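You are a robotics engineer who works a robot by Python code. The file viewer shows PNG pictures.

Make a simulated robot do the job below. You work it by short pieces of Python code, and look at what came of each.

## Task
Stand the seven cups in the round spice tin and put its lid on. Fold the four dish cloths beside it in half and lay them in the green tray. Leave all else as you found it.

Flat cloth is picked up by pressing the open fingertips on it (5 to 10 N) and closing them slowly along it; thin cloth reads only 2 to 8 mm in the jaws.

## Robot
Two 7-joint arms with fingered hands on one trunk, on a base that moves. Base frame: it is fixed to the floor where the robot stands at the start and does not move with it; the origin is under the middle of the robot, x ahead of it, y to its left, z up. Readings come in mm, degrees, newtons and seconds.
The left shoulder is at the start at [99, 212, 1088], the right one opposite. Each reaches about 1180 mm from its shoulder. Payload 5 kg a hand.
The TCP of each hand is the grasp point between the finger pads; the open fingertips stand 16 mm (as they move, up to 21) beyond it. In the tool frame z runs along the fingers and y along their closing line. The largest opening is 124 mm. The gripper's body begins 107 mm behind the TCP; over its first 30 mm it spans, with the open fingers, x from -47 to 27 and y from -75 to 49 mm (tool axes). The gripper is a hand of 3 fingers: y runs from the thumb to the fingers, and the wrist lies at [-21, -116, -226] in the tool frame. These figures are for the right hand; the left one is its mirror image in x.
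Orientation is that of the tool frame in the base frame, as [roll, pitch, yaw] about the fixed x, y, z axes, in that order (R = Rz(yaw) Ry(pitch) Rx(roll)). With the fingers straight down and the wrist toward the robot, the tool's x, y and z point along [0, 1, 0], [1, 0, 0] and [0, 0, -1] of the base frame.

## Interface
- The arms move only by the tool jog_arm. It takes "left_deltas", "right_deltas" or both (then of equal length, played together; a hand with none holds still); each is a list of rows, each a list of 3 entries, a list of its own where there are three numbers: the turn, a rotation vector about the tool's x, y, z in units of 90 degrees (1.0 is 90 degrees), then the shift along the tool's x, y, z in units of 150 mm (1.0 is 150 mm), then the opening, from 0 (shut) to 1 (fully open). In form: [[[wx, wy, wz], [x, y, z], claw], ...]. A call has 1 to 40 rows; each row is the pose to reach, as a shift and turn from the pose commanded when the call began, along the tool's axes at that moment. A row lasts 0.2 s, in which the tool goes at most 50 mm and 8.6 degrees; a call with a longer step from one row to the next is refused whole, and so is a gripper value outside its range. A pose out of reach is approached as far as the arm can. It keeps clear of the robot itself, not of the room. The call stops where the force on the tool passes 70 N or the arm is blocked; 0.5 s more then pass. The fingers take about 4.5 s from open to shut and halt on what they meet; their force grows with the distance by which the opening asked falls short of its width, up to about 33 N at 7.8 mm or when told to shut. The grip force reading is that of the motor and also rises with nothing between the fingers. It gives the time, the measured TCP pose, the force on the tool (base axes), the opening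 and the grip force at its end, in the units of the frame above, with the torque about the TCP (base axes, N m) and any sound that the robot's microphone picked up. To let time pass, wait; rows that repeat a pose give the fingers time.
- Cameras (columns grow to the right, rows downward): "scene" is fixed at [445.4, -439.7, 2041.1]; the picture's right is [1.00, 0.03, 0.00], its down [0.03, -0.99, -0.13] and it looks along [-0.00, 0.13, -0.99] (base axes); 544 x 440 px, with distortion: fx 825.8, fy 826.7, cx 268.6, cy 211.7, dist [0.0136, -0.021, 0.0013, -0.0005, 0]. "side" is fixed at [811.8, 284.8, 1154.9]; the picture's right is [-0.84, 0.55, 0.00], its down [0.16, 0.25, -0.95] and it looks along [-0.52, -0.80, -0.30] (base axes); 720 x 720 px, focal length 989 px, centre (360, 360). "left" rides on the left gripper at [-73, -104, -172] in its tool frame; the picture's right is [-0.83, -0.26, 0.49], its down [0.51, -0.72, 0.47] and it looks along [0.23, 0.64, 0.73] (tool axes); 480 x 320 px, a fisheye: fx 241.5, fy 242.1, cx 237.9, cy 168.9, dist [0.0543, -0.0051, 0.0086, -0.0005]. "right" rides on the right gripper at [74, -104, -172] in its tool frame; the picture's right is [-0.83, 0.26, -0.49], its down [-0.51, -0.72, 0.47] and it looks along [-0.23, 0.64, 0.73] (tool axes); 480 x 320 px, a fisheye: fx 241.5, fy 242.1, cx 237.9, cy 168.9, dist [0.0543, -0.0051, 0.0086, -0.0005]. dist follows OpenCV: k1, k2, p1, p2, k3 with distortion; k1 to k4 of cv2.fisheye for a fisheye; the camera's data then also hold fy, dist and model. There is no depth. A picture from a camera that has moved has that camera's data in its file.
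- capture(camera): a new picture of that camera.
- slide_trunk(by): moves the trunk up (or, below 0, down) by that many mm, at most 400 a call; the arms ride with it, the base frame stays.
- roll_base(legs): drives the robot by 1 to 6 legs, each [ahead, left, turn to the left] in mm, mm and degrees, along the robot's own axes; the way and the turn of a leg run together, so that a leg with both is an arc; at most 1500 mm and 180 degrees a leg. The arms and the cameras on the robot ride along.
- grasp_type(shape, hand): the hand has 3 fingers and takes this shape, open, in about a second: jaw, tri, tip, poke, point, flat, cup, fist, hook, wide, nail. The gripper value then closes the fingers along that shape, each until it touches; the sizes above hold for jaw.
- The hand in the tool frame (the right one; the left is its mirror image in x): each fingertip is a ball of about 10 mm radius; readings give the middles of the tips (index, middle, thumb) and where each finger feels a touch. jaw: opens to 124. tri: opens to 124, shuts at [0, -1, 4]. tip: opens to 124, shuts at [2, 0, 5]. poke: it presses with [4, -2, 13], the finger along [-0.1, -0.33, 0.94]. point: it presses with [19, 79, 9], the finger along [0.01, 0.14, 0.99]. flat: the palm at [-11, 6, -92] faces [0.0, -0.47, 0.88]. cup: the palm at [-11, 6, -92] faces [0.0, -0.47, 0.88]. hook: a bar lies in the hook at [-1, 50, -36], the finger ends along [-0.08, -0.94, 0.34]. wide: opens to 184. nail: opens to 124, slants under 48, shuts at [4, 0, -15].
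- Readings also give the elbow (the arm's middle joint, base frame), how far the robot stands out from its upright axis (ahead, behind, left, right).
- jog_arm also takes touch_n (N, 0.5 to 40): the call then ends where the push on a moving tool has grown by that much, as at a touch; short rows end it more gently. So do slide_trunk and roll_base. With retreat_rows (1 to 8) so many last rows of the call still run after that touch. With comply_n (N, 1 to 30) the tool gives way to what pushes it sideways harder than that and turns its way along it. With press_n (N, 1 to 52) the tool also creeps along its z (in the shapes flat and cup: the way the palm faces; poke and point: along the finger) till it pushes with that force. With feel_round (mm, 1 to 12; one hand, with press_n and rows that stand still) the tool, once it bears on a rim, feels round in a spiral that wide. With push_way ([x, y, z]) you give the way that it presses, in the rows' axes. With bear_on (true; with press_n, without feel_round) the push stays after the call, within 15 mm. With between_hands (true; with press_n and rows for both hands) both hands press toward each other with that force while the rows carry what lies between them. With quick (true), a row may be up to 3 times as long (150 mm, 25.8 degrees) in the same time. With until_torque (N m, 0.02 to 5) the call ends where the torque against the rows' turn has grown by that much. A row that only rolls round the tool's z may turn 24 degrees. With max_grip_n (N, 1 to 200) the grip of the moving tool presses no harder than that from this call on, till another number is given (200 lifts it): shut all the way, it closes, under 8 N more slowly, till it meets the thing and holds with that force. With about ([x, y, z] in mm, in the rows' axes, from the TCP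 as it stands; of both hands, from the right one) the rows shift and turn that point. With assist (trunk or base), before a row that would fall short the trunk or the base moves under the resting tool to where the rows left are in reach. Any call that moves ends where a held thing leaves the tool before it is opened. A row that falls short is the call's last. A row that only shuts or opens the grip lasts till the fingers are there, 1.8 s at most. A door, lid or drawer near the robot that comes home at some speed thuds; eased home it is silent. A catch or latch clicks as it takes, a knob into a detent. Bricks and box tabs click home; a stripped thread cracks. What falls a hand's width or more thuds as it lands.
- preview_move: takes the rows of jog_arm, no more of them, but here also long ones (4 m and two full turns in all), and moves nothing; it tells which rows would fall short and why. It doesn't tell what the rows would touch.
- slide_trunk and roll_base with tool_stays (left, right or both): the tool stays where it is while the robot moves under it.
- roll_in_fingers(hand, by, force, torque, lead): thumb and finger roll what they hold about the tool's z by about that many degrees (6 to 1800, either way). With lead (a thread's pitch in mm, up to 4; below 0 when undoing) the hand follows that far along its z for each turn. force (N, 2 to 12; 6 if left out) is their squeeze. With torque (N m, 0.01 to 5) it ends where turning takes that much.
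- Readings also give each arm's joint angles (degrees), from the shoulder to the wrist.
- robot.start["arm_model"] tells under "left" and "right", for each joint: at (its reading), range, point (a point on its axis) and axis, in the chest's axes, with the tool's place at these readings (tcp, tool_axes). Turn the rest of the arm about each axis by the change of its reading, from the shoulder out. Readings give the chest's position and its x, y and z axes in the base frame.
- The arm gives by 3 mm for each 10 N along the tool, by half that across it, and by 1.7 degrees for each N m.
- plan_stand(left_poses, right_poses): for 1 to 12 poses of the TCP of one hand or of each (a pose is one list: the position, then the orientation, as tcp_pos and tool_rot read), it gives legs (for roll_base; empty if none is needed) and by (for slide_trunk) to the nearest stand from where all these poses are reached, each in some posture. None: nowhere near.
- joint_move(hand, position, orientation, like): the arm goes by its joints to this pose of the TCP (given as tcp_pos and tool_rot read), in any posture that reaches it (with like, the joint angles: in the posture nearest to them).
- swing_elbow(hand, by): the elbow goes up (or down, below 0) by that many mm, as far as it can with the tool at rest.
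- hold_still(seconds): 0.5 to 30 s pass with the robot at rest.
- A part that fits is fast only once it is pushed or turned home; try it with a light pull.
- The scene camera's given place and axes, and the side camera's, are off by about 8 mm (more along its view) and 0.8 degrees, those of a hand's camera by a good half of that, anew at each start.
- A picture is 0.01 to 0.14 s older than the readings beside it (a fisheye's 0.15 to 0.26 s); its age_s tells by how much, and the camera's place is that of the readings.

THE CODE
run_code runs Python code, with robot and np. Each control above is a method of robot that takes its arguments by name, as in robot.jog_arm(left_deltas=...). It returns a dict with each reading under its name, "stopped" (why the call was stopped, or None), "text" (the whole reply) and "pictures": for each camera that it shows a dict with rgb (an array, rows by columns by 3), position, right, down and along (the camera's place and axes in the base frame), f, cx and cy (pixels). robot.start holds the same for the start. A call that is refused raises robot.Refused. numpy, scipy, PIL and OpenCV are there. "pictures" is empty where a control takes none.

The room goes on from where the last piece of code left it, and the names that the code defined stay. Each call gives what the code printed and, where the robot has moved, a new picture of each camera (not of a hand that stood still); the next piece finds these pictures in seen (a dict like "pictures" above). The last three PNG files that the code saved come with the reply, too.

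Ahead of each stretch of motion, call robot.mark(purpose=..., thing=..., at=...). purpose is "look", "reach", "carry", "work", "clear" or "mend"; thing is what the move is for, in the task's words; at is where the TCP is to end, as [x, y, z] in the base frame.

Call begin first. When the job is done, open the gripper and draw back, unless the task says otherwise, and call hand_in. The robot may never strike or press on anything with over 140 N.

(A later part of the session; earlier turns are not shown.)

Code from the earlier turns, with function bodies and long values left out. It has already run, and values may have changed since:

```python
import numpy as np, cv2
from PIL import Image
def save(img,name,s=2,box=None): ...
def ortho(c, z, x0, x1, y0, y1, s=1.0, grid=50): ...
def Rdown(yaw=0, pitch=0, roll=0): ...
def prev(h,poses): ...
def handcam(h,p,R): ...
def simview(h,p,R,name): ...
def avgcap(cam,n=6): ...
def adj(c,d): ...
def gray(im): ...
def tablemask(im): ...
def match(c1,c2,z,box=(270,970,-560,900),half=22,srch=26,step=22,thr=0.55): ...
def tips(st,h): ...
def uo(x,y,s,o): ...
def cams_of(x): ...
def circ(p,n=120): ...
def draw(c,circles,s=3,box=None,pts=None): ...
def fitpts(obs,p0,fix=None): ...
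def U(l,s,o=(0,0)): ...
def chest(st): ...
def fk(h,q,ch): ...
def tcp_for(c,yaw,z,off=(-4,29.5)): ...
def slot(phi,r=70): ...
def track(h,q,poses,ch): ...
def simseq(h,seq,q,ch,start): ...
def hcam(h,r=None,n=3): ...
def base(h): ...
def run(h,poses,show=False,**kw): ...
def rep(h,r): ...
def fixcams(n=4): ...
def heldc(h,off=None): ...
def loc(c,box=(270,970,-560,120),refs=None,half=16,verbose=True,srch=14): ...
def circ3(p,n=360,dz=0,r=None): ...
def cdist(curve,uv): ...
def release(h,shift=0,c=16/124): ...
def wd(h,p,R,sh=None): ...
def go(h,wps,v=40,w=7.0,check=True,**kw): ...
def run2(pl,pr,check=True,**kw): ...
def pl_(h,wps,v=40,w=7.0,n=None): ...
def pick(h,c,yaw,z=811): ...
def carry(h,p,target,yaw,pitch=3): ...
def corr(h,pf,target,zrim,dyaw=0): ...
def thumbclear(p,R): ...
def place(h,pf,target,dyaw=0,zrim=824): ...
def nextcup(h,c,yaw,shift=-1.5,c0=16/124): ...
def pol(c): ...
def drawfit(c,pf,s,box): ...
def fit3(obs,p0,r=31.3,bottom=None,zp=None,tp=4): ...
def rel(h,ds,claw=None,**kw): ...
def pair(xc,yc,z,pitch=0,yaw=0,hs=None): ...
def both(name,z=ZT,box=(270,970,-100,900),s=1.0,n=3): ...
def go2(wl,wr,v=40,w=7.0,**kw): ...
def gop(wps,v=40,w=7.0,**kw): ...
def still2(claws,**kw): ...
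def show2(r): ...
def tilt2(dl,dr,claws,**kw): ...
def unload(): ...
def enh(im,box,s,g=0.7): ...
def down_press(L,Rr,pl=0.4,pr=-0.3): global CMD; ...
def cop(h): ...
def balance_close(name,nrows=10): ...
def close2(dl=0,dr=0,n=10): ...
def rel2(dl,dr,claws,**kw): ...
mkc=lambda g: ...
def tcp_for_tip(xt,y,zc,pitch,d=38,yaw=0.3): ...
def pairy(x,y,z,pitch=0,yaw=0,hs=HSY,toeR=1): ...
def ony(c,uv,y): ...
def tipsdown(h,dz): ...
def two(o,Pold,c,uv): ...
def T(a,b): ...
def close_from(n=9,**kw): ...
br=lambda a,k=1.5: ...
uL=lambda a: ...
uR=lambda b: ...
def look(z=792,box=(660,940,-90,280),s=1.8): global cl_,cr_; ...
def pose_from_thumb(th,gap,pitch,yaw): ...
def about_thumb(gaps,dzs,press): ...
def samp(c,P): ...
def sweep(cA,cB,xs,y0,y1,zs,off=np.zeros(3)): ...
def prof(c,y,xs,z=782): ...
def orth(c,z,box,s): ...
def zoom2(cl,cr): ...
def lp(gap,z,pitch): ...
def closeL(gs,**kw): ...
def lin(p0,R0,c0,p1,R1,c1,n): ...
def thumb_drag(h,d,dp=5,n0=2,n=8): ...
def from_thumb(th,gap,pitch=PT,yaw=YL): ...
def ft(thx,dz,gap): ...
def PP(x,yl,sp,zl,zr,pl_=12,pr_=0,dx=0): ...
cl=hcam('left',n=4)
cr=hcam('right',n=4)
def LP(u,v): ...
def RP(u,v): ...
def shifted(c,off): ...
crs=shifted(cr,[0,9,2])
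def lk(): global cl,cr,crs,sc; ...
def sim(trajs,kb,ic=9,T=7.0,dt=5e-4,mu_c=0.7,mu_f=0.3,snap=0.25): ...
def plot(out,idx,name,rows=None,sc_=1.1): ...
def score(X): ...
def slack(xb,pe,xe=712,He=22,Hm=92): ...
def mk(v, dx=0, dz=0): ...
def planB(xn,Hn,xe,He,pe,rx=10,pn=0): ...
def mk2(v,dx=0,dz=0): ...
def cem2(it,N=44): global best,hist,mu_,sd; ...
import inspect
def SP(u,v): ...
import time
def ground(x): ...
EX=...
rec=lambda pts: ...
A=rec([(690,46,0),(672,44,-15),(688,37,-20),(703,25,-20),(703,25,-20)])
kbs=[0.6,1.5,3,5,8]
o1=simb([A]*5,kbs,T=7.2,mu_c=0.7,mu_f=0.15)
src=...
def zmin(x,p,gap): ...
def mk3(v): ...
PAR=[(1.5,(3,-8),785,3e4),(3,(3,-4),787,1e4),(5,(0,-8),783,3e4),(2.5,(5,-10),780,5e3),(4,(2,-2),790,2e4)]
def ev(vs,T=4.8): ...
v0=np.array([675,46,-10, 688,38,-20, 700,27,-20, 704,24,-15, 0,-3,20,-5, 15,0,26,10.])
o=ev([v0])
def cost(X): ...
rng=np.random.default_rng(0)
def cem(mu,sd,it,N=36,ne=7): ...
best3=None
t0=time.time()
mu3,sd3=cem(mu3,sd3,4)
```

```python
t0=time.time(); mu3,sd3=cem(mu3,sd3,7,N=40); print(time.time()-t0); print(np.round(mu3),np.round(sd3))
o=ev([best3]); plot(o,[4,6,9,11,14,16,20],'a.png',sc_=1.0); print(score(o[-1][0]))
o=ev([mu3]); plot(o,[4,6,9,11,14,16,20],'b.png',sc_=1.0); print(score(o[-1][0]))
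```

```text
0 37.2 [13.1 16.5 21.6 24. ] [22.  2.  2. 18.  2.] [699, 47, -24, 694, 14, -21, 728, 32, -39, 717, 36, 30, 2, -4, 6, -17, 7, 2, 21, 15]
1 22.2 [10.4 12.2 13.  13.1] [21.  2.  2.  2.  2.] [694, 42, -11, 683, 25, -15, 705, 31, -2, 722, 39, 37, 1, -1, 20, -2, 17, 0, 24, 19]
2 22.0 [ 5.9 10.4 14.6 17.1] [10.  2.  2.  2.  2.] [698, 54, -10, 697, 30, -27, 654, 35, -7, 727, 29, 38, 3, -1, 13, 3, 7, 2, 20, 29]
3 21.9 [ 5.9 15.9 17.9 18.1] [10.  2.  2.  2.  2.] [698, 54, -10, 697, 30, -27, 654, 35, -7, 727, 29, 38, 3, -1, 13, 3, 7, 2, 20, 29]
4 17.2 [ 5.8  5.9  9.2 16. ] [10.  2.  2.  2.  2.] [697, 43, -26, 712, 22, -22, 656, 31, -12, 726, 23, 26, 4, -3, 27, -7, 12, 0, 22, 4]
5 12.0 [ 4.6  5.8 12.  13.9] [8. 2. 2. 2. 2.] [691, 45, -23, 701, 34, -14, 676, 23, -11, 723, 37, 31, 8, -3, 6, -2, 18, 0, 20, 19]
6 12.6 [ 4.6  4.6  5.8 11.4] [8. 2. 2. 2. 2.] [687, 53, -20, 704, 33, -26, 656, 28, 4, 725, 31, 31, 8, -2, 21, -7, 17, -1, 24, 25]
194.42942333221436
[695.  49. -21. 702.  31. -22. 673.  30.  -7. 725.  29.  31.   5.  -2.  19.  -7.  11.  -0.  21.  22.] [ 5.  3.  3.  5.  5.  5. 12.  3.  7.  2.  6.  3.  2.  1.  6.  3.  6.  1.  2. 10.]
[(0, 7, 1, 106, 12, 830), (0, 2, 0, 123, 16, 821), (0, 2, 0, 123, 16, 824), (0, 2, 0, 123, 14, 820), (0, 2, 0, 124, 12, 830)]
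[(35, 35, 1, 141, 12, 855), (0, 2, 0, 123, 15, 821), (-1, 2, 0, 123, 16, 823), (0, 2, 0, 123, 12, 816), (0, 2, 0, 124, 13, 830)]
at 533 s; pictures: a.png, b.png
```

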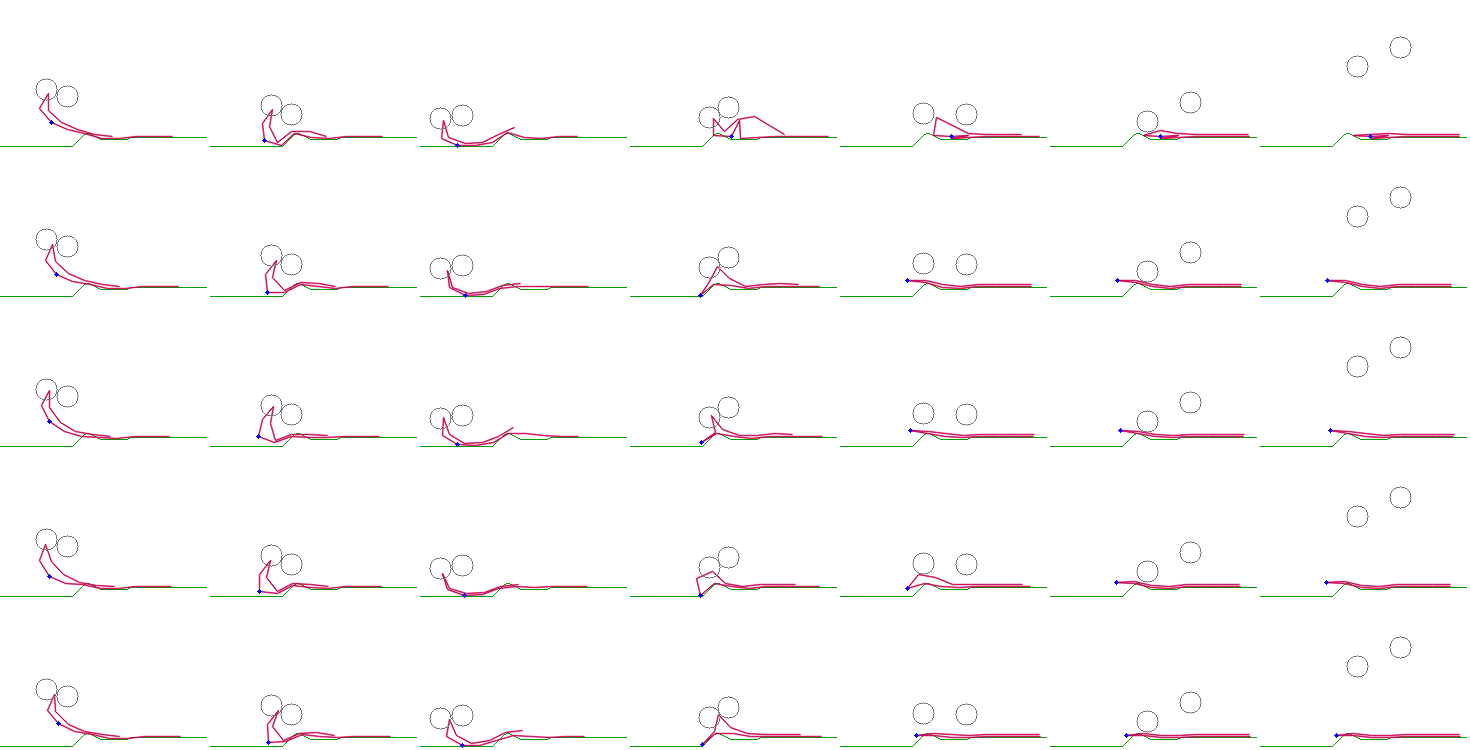

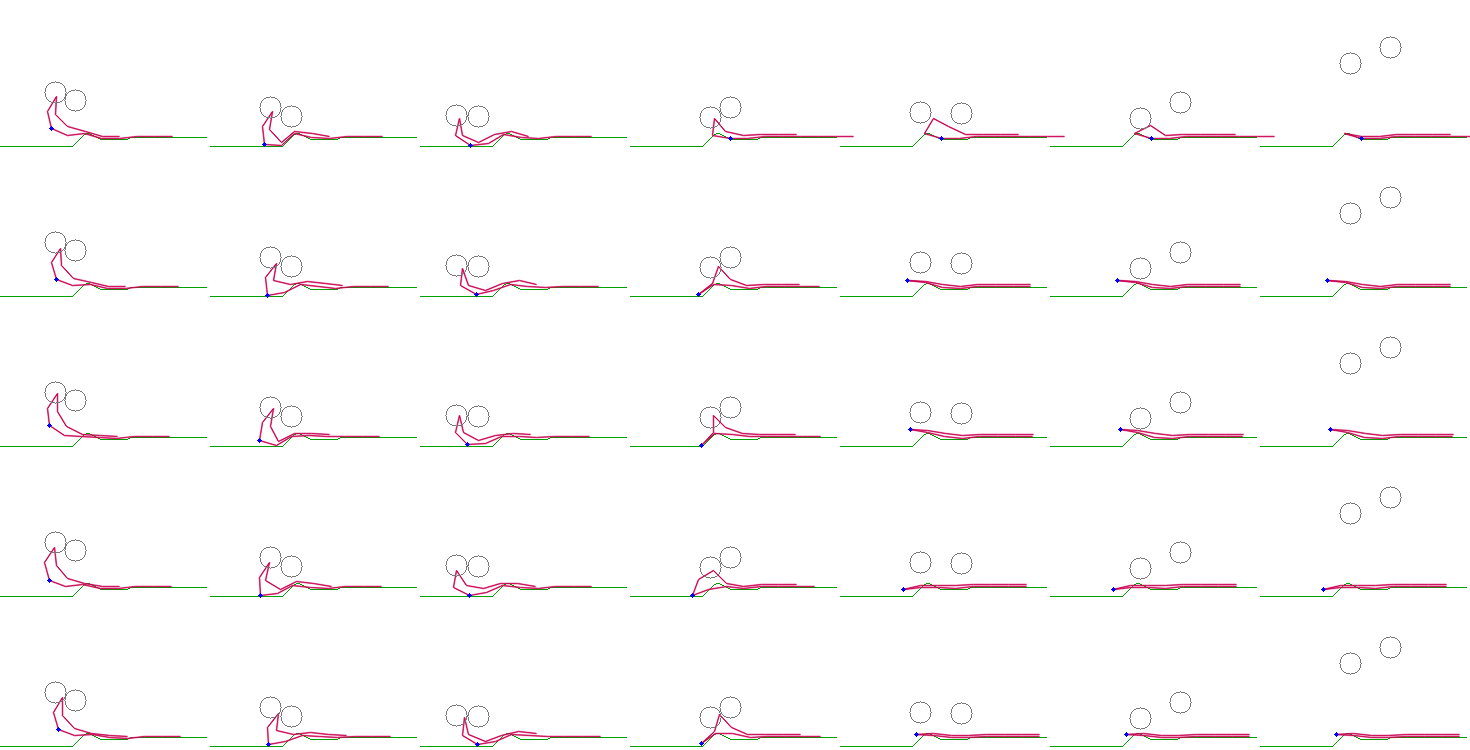

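```python
src=inspect.getsource(sim).replace("c=P-8*tz","c=P+CO[:,:1]*tz+CO[:,1:]*ty").replace("def sim(trajs,kb,","def simd(trajs,kb,CO,kp,X0,")
src=src.replace("0.24*ty),3e4),(ic+1,c+l*(0.97*tz+0.24*ty),3e4))","0.24*ty),kp),(ic+1,c+l*(0.97*tz+0.24*ty),kp))")
src=src.replace("    I,J=np.meshgrid","    if X0 is not None: X=np.array(X0,float).copy()\n    I,J=np.meshgrid")
exec(src)
def ground(x): return np.interp(x,[0,702,716,730,755,762,900],[0,0,10,6,6,9,9])
def init(x0,cx,cz):
    l=17.7; xs=np.arange(x0,cx+12,-1.); pts=np.concatenate([np.stack([xs,ground(xs)+1.2],-1),[[cx-10,6],[cx,cz],[cx+9,6],[cx+40,12],[cx+55,15],[cx+90,12.5]]])
    sl=np.concatenate([[0],np.cumsum(np.linalg.norm(np.diff(pts,axis=0),axis=1))]); q=sl[len(xs)+1]+(np.arange(15)-9)*l
    X=np.stack([np.interp(q,sl,pts[:,0]),np.interp(q,sl,pts[:,1])],-1); X[:,0]-=np.minimum(q,0); return X
PUSH=[(0,671,25,-18,0,1),(0.4,671,25,-18,0,1),(0.9,695,27,4,0,1),(1.4,712,29,14,0,1),(1.9,712,29,14,0,1)]
PAR=[(1.0,(3,-8),1e4),(2,(3,-8),1e4),(3,(5,-10),5e3),(5,(3,-8),3e4),(8,(3,-6),1e4)]
for nm,mc in(('a.png',1.2),('b.png',2.0)):
    o=simd([PUSH]*5,[p[0] for p in PAR],np.array([p[1] for p in PAR],float),np.array([p[2] for p in PAR])[:,None],[init(785,662,22)]*5,T=1.9,mu_c=mc,mu_f=0.3)
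    plot(o,[0,1,3,4,5,6,8],nm,sc_=1.0); print(score(o[1][0]),score(o[-1][0]))
```

```text
[(57, 51, 1, 136, 25, 788), (55, 50, 1, 137, 25, 789), (52, 48, 1, 138, 23, 789), (58, 52, 1, 137, 25, 789), (46, 43, 1, 137, 24, 790)] [(11, 13, -1, 105, 24, 794), (5, 8, 0, 114, 24, 793), (10, 12, 0, 119, 22, 790), (34, 32, 1, 129, 25, 821), (-3, 8, 0, 119, 24, 790)]
[(56, 51, 1, 136, 25, 788), (54, 49, 1, 137, 25, 788), (52, 48, 1, 138, 23, 788), (58, 51, 1, 137, 25, 789), (45, 43, 1, 137, 24, 789)] [(33, 21, 0, 108, 30, 788), (3, 8, 0, 105, 24, 790), (11, 13, 0, 119, 22, 790), (16, 15, 0, 120, 24, 802), (-3, 9, 0, 119, 24, 789)]
at 533 s; pictures: a.png, b.png
```

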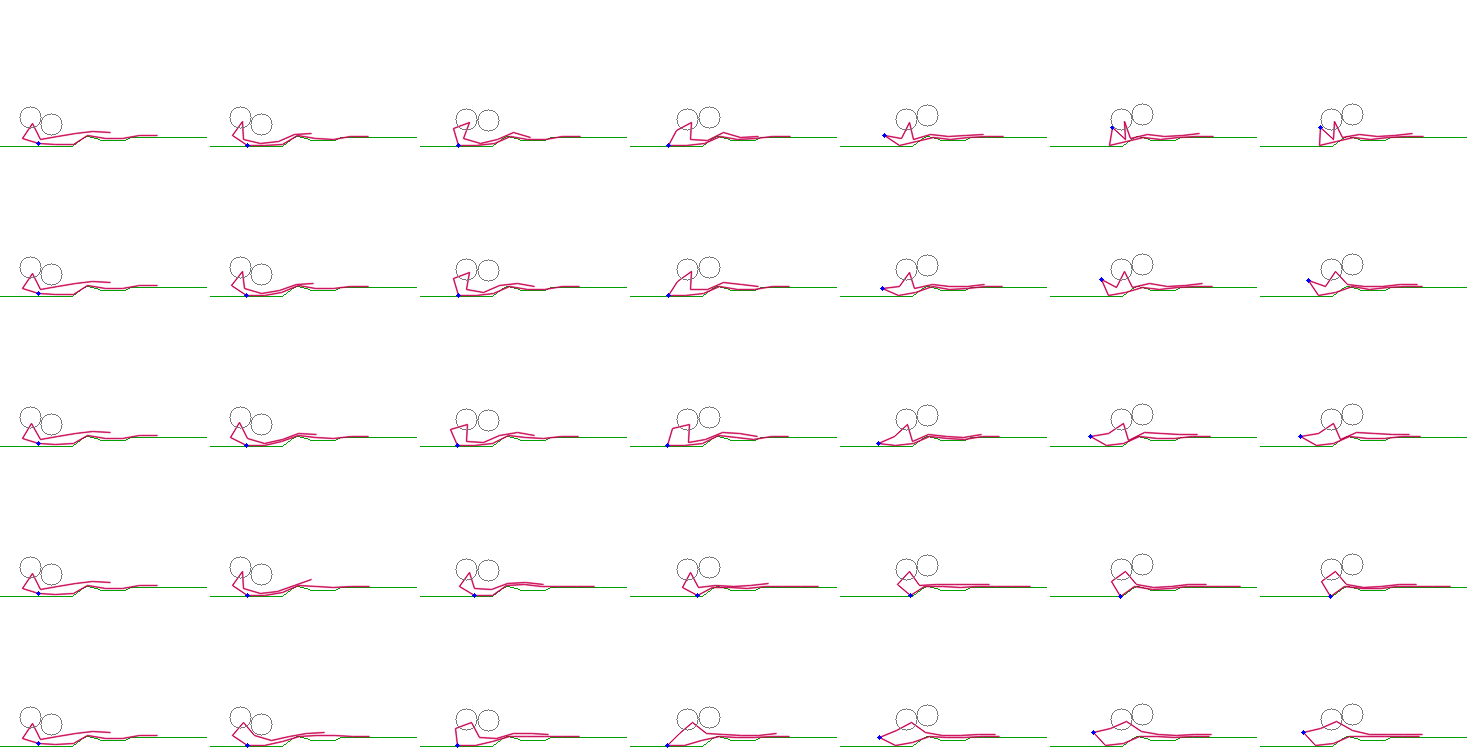

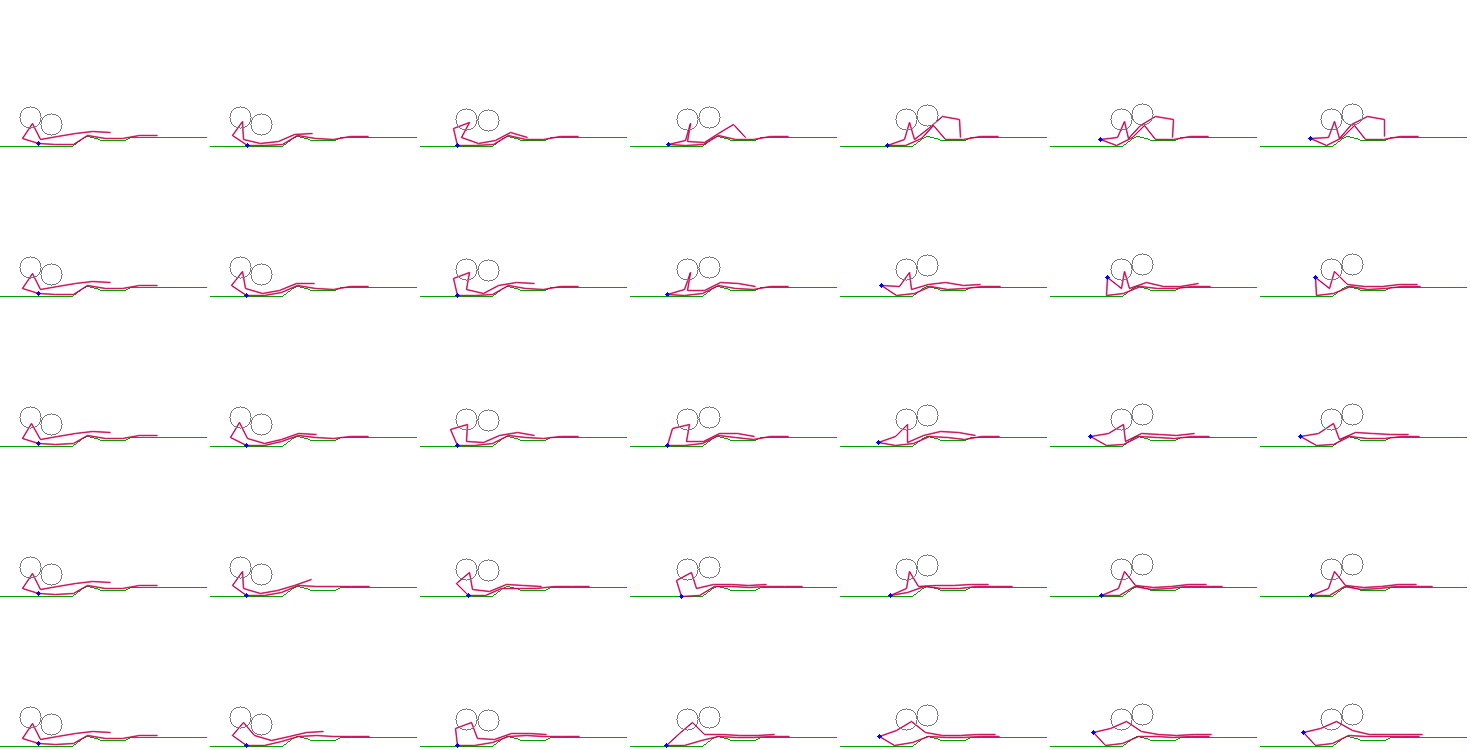

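```python
robot.mark(purpose='mend',thing='pink dish cloth: draw out the arch',at=[714,193,838])
r=go('left',[((714,193,838),Rdown(-9,14),0)],v=10,w=6)
lk()
Image.fromarray(np.concatenate([ortho(cl,792,620,860,-60,270,2.3,50),ortho(crs,792,620,860,-60,270,2.3,50)],1)).save('b.png')
```

```text
left t 534.8 stop None pos [714.4, 192.8, 837.9] rot [166.0, -0.1, 81.2] F [0.0, -0.1, 0.0] gap 0.0 grip 17.8 tips [[-10.7, 2.3, 4.7], [14.7, 4.7, 7.0], [2.1, -9.5, 4.0]] elbow [416.1, 657.1, 1081.0]
at 535 s; pictures: scene, left, side, l.png, s.png, b.png
```

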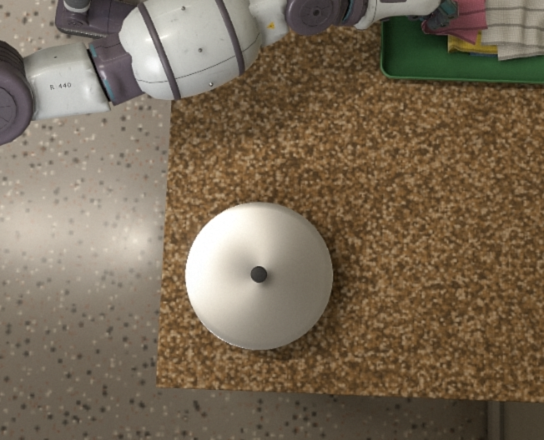

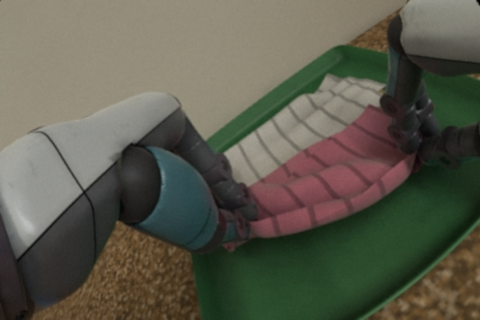

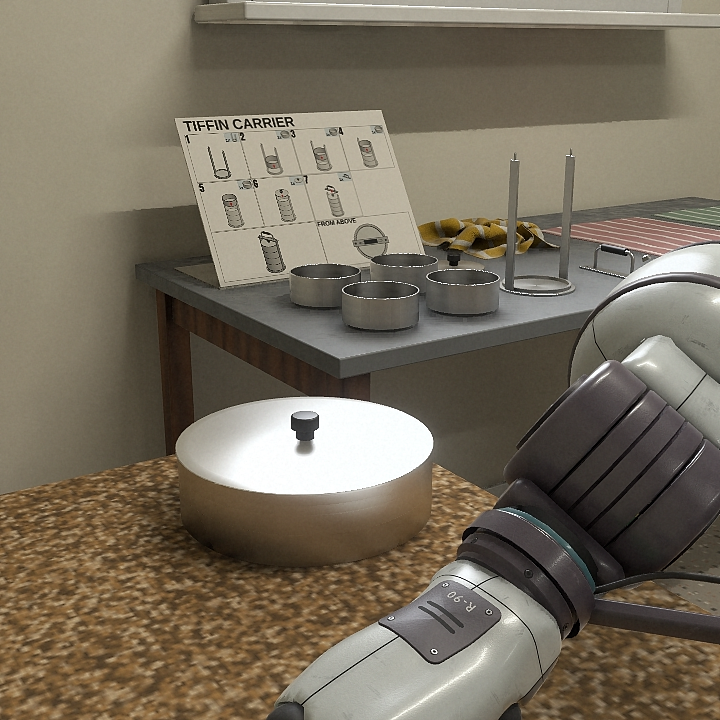

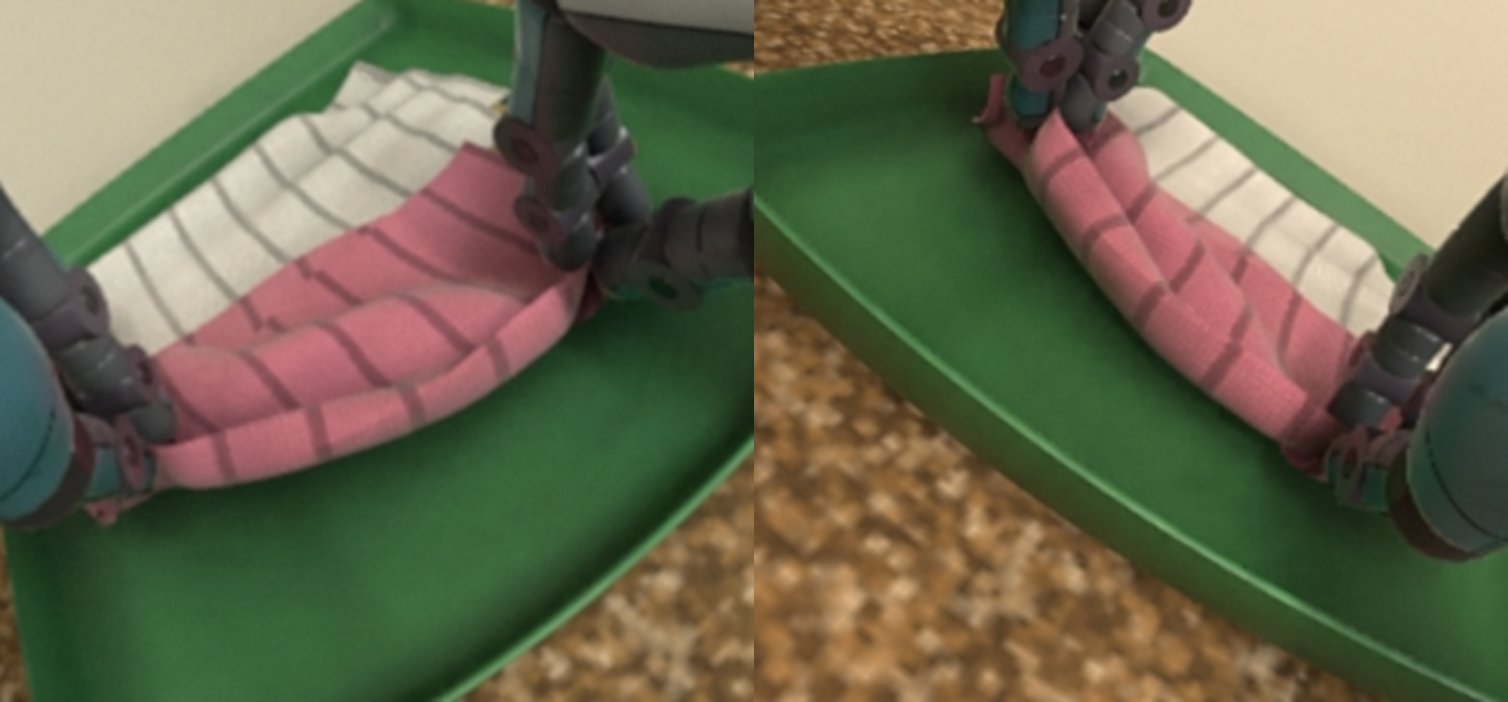

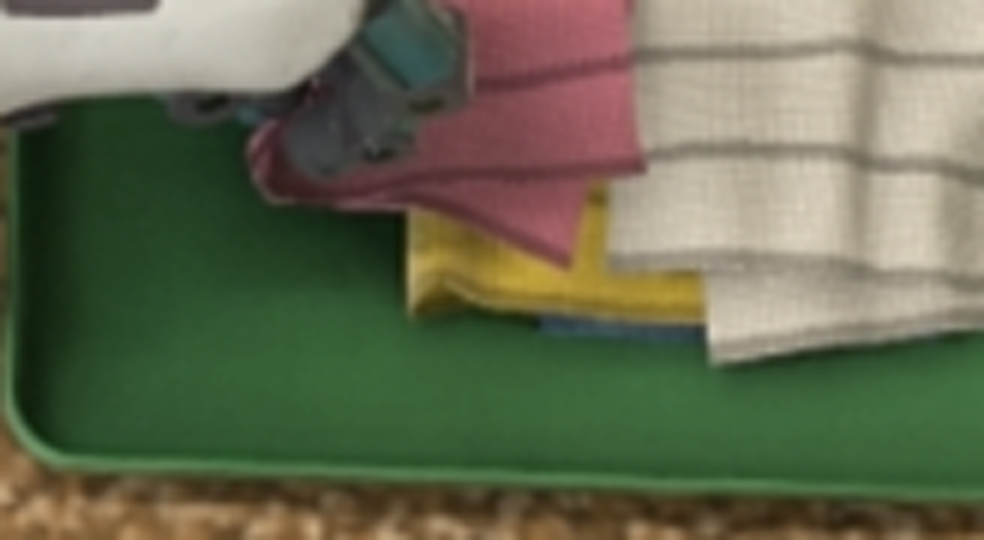

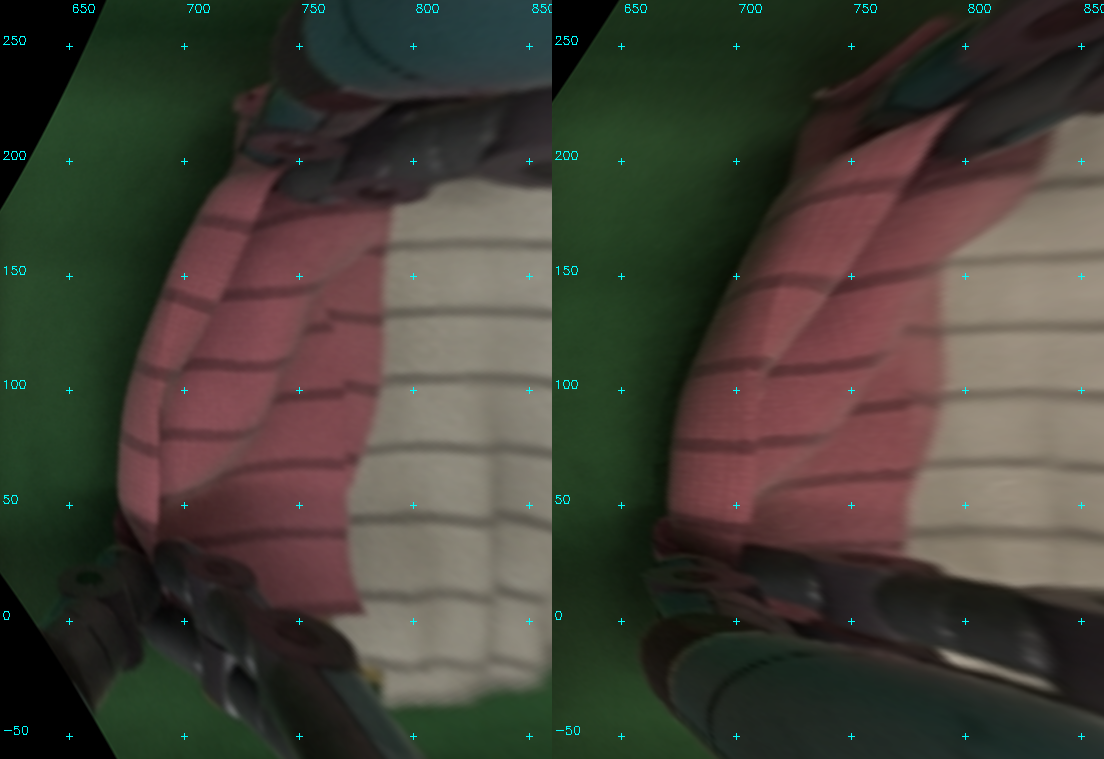

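```python
save(br(cl['rgb'],1.9),'a.png',5.5,(210,85,440,270))
save(br(cr['rgb'],1.8),'c.png',6,(65,65,250,245))
print(cl['position'],crs['position'])
```

```text
[568.2 143.5 973.7] [502.5  77.4 919.1]
at 535 s; pictures: a.png, c.png
```

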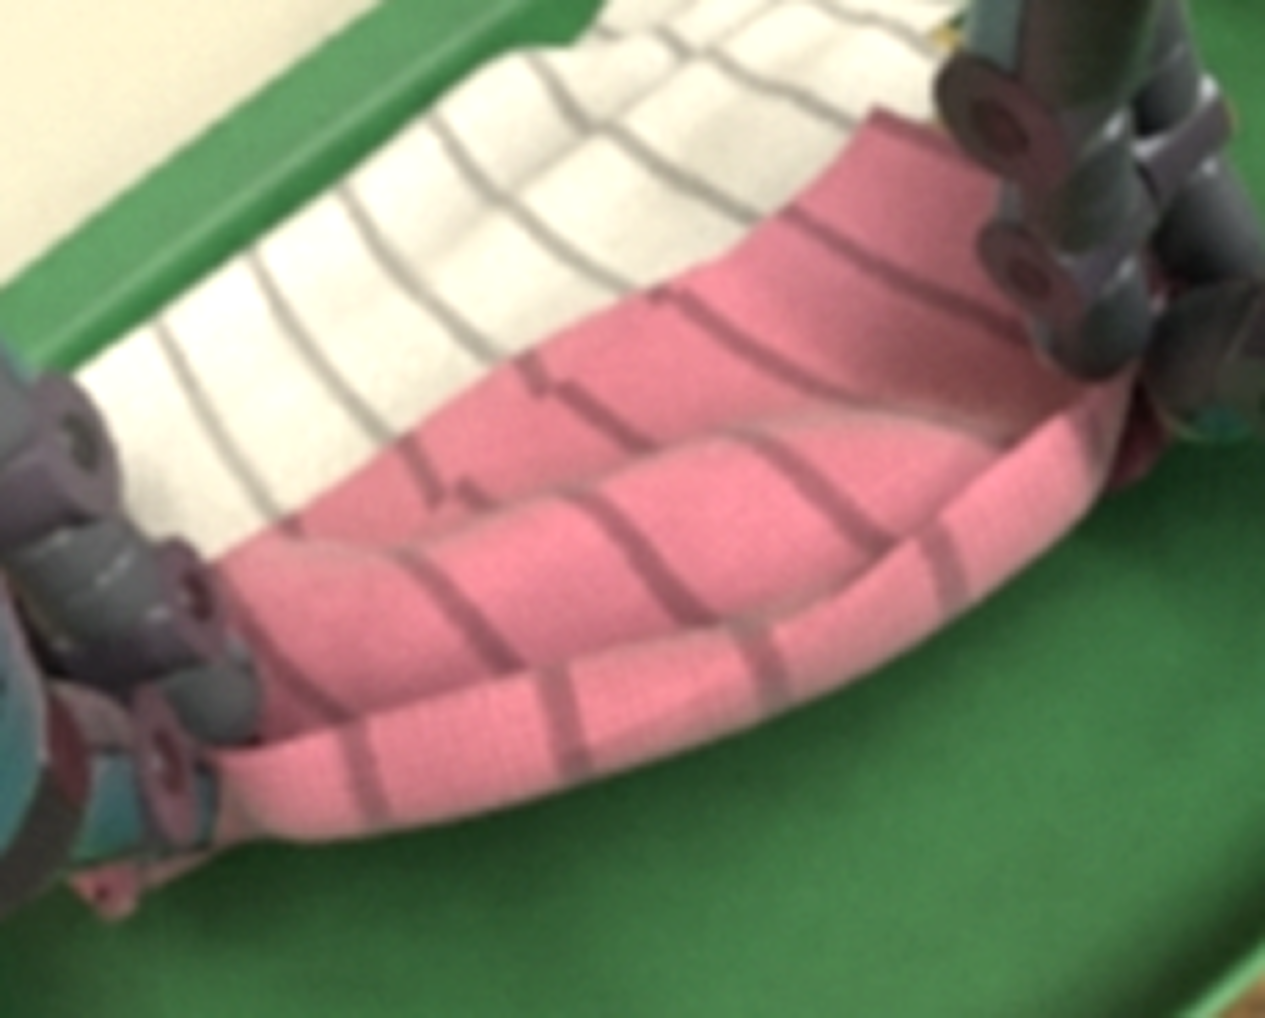

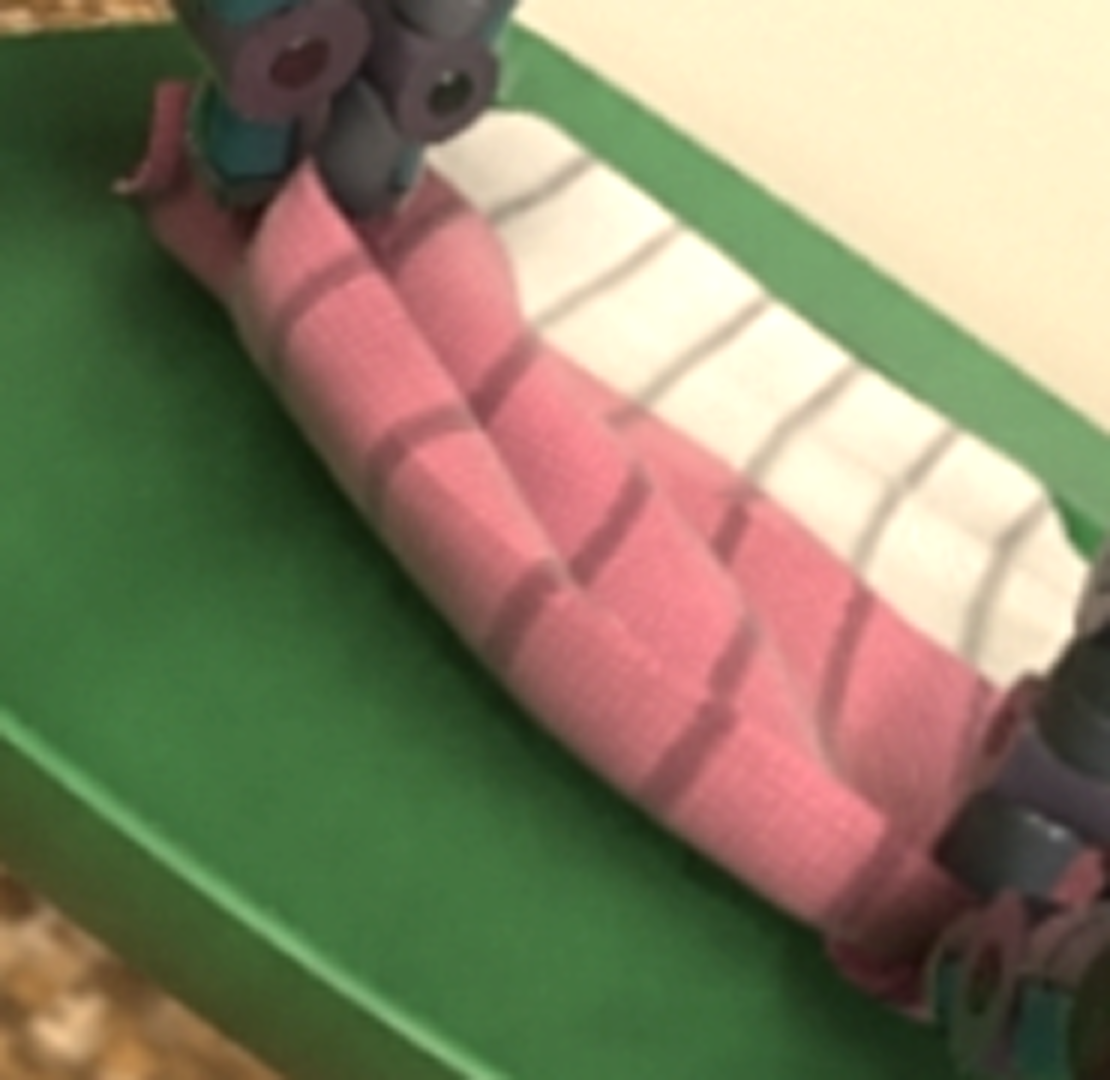

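```python
robot.mark(purpose='mend',thing='pink dish cloth: bring the top edge over the under edge',at=[765,197,880])
wl=[((728,196,874),Rdown(-7,16),0),((764,197,882),Rdown(-6,18),0)]
wr=[((695,31,852),Rdown(5.5,26),0),((733,32,870),Rdown(5.5,26),0)]
r=go2(wl,wr,v=16,w=5)
lk()
Image.fromarray(np.concatenate([ortho(cl,792,620,860,-60,270,2.3,50),ortho(crs,792,620,860,-60,270,2.3,50)],1)).save('b.png')
```

```text
left t 536.8 stop None pos [763.8, 196.6, 881.6] rot [161.9, -0.1, 84.1] F [0.0, -0.1, -0.6] gap 0.0 grip 18.1 tips [[-10.7, 2.3, 4.7], [14.7, 4.7, 7.0], [2.1, -9.5, 4.0]] elbow [428.1, 648.1, 1097.9]
right pos [732.0, 32.1, 870.0] rot [154.0, 0.2, 95.5] F [0.3, 1.1, -0.5] gap 0.0 grip 19.7 tips [[7.7, 10.9, 5.7], [-15.0, 5.5, 3.7], [1.8, -5.5, 1.6]] elbow [121.9, -175.9, 1028.0]
at 537 s; pictures: scene, right, left, side, l.png, s.png, b.png
```

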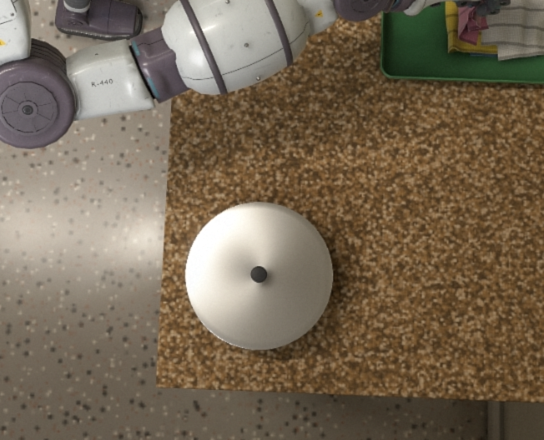

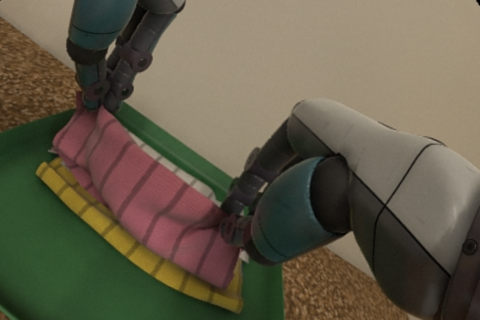

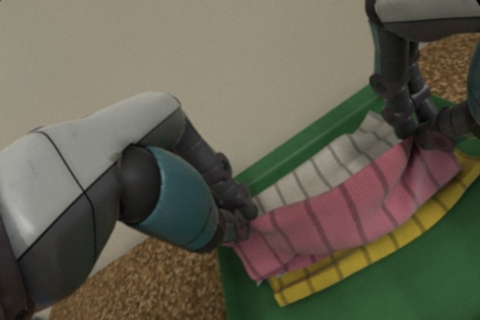

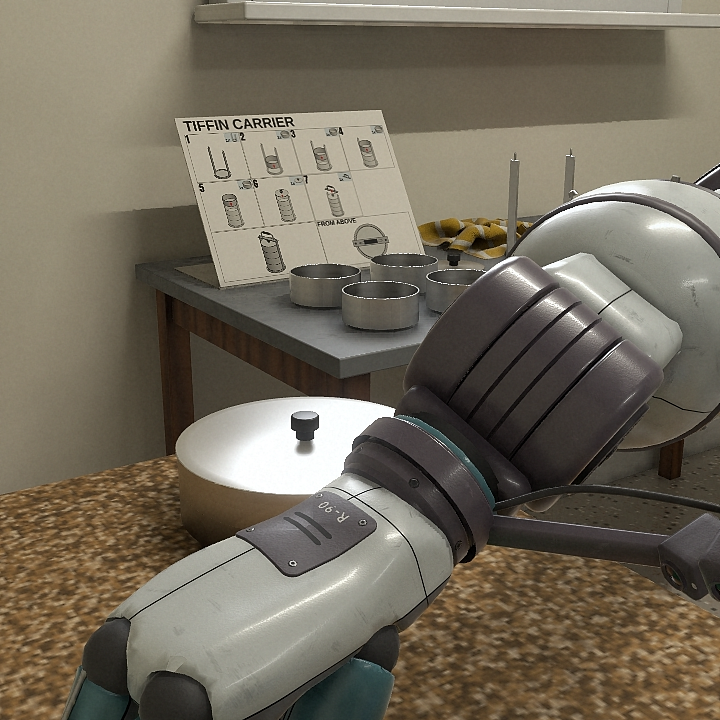

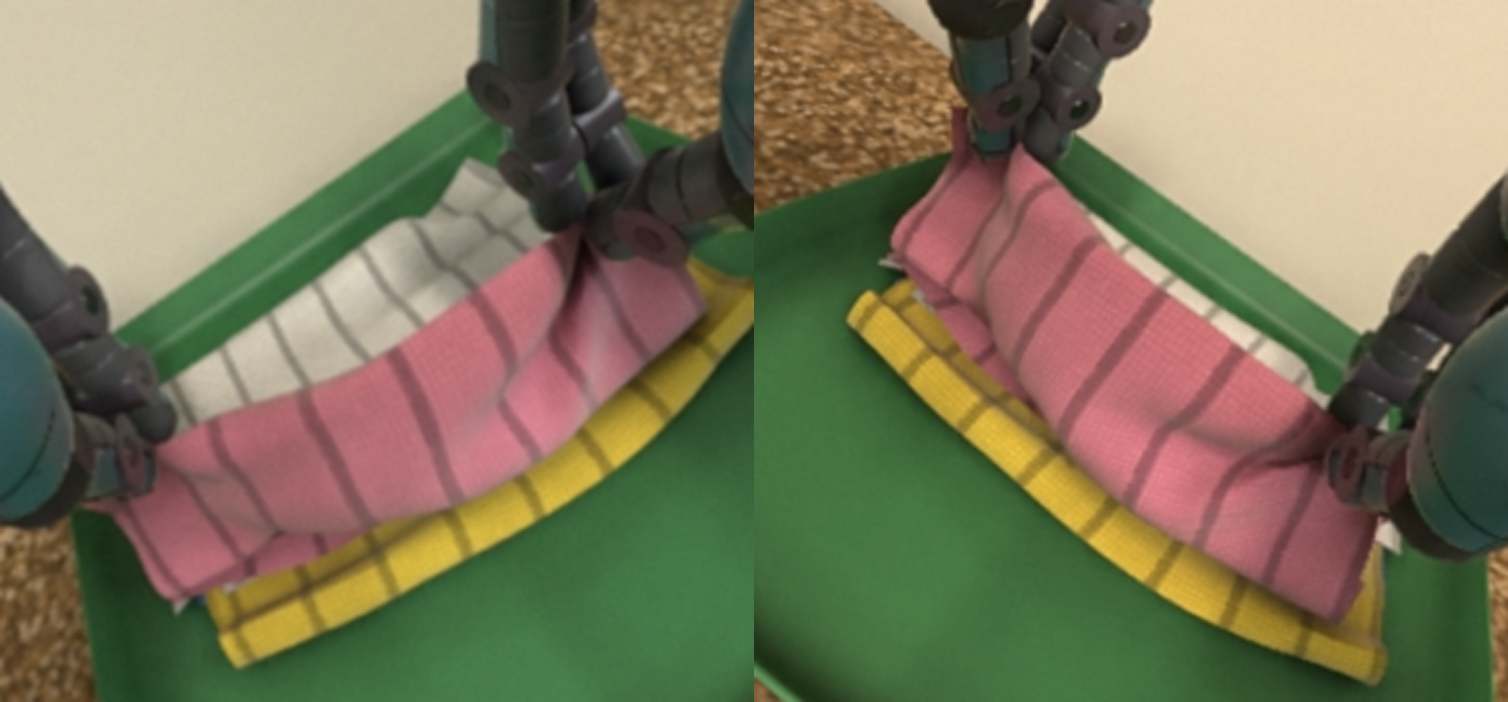

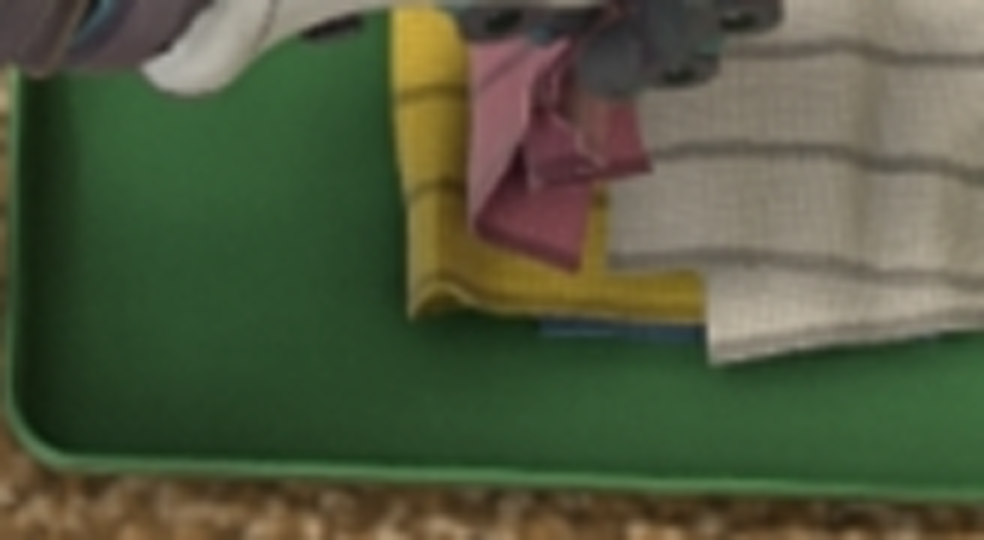

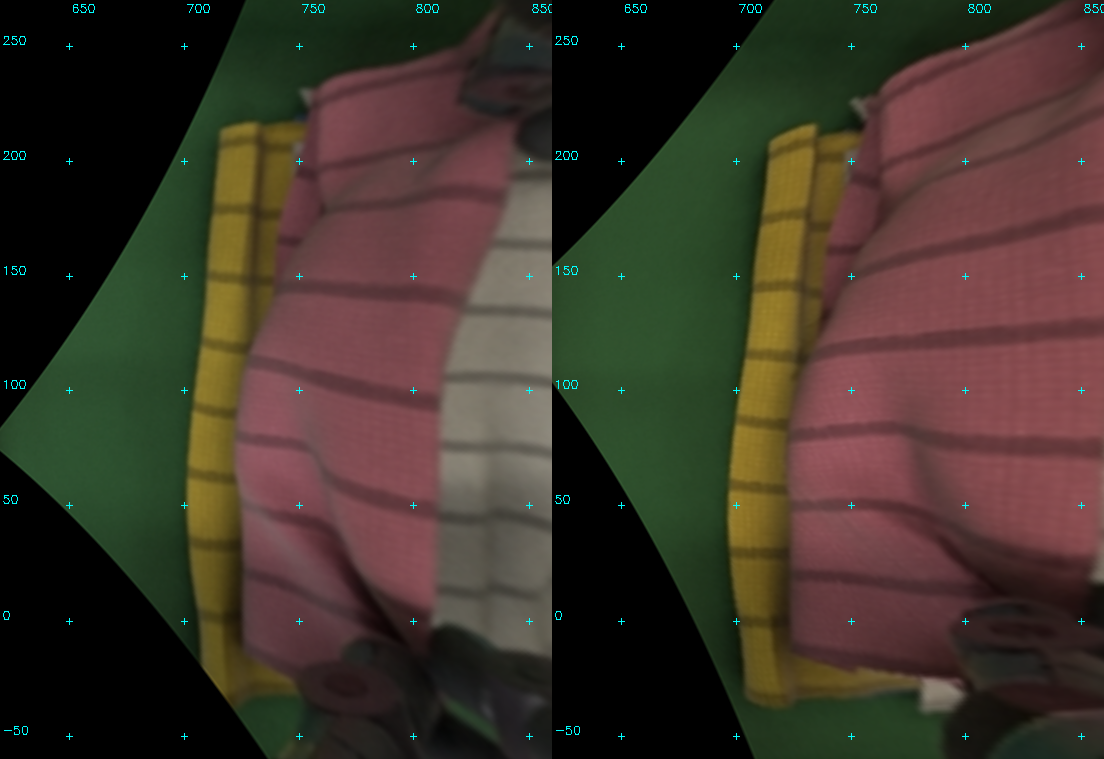

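```python
save(br(cl['rgb'],2.2),'a.png',8,(215,185,375,315))
save(br(cr['rgb'],1.9),'c.png',8,(25,85,175,235))
```

```text
at 537 s; pictures: a.png, c.png
```

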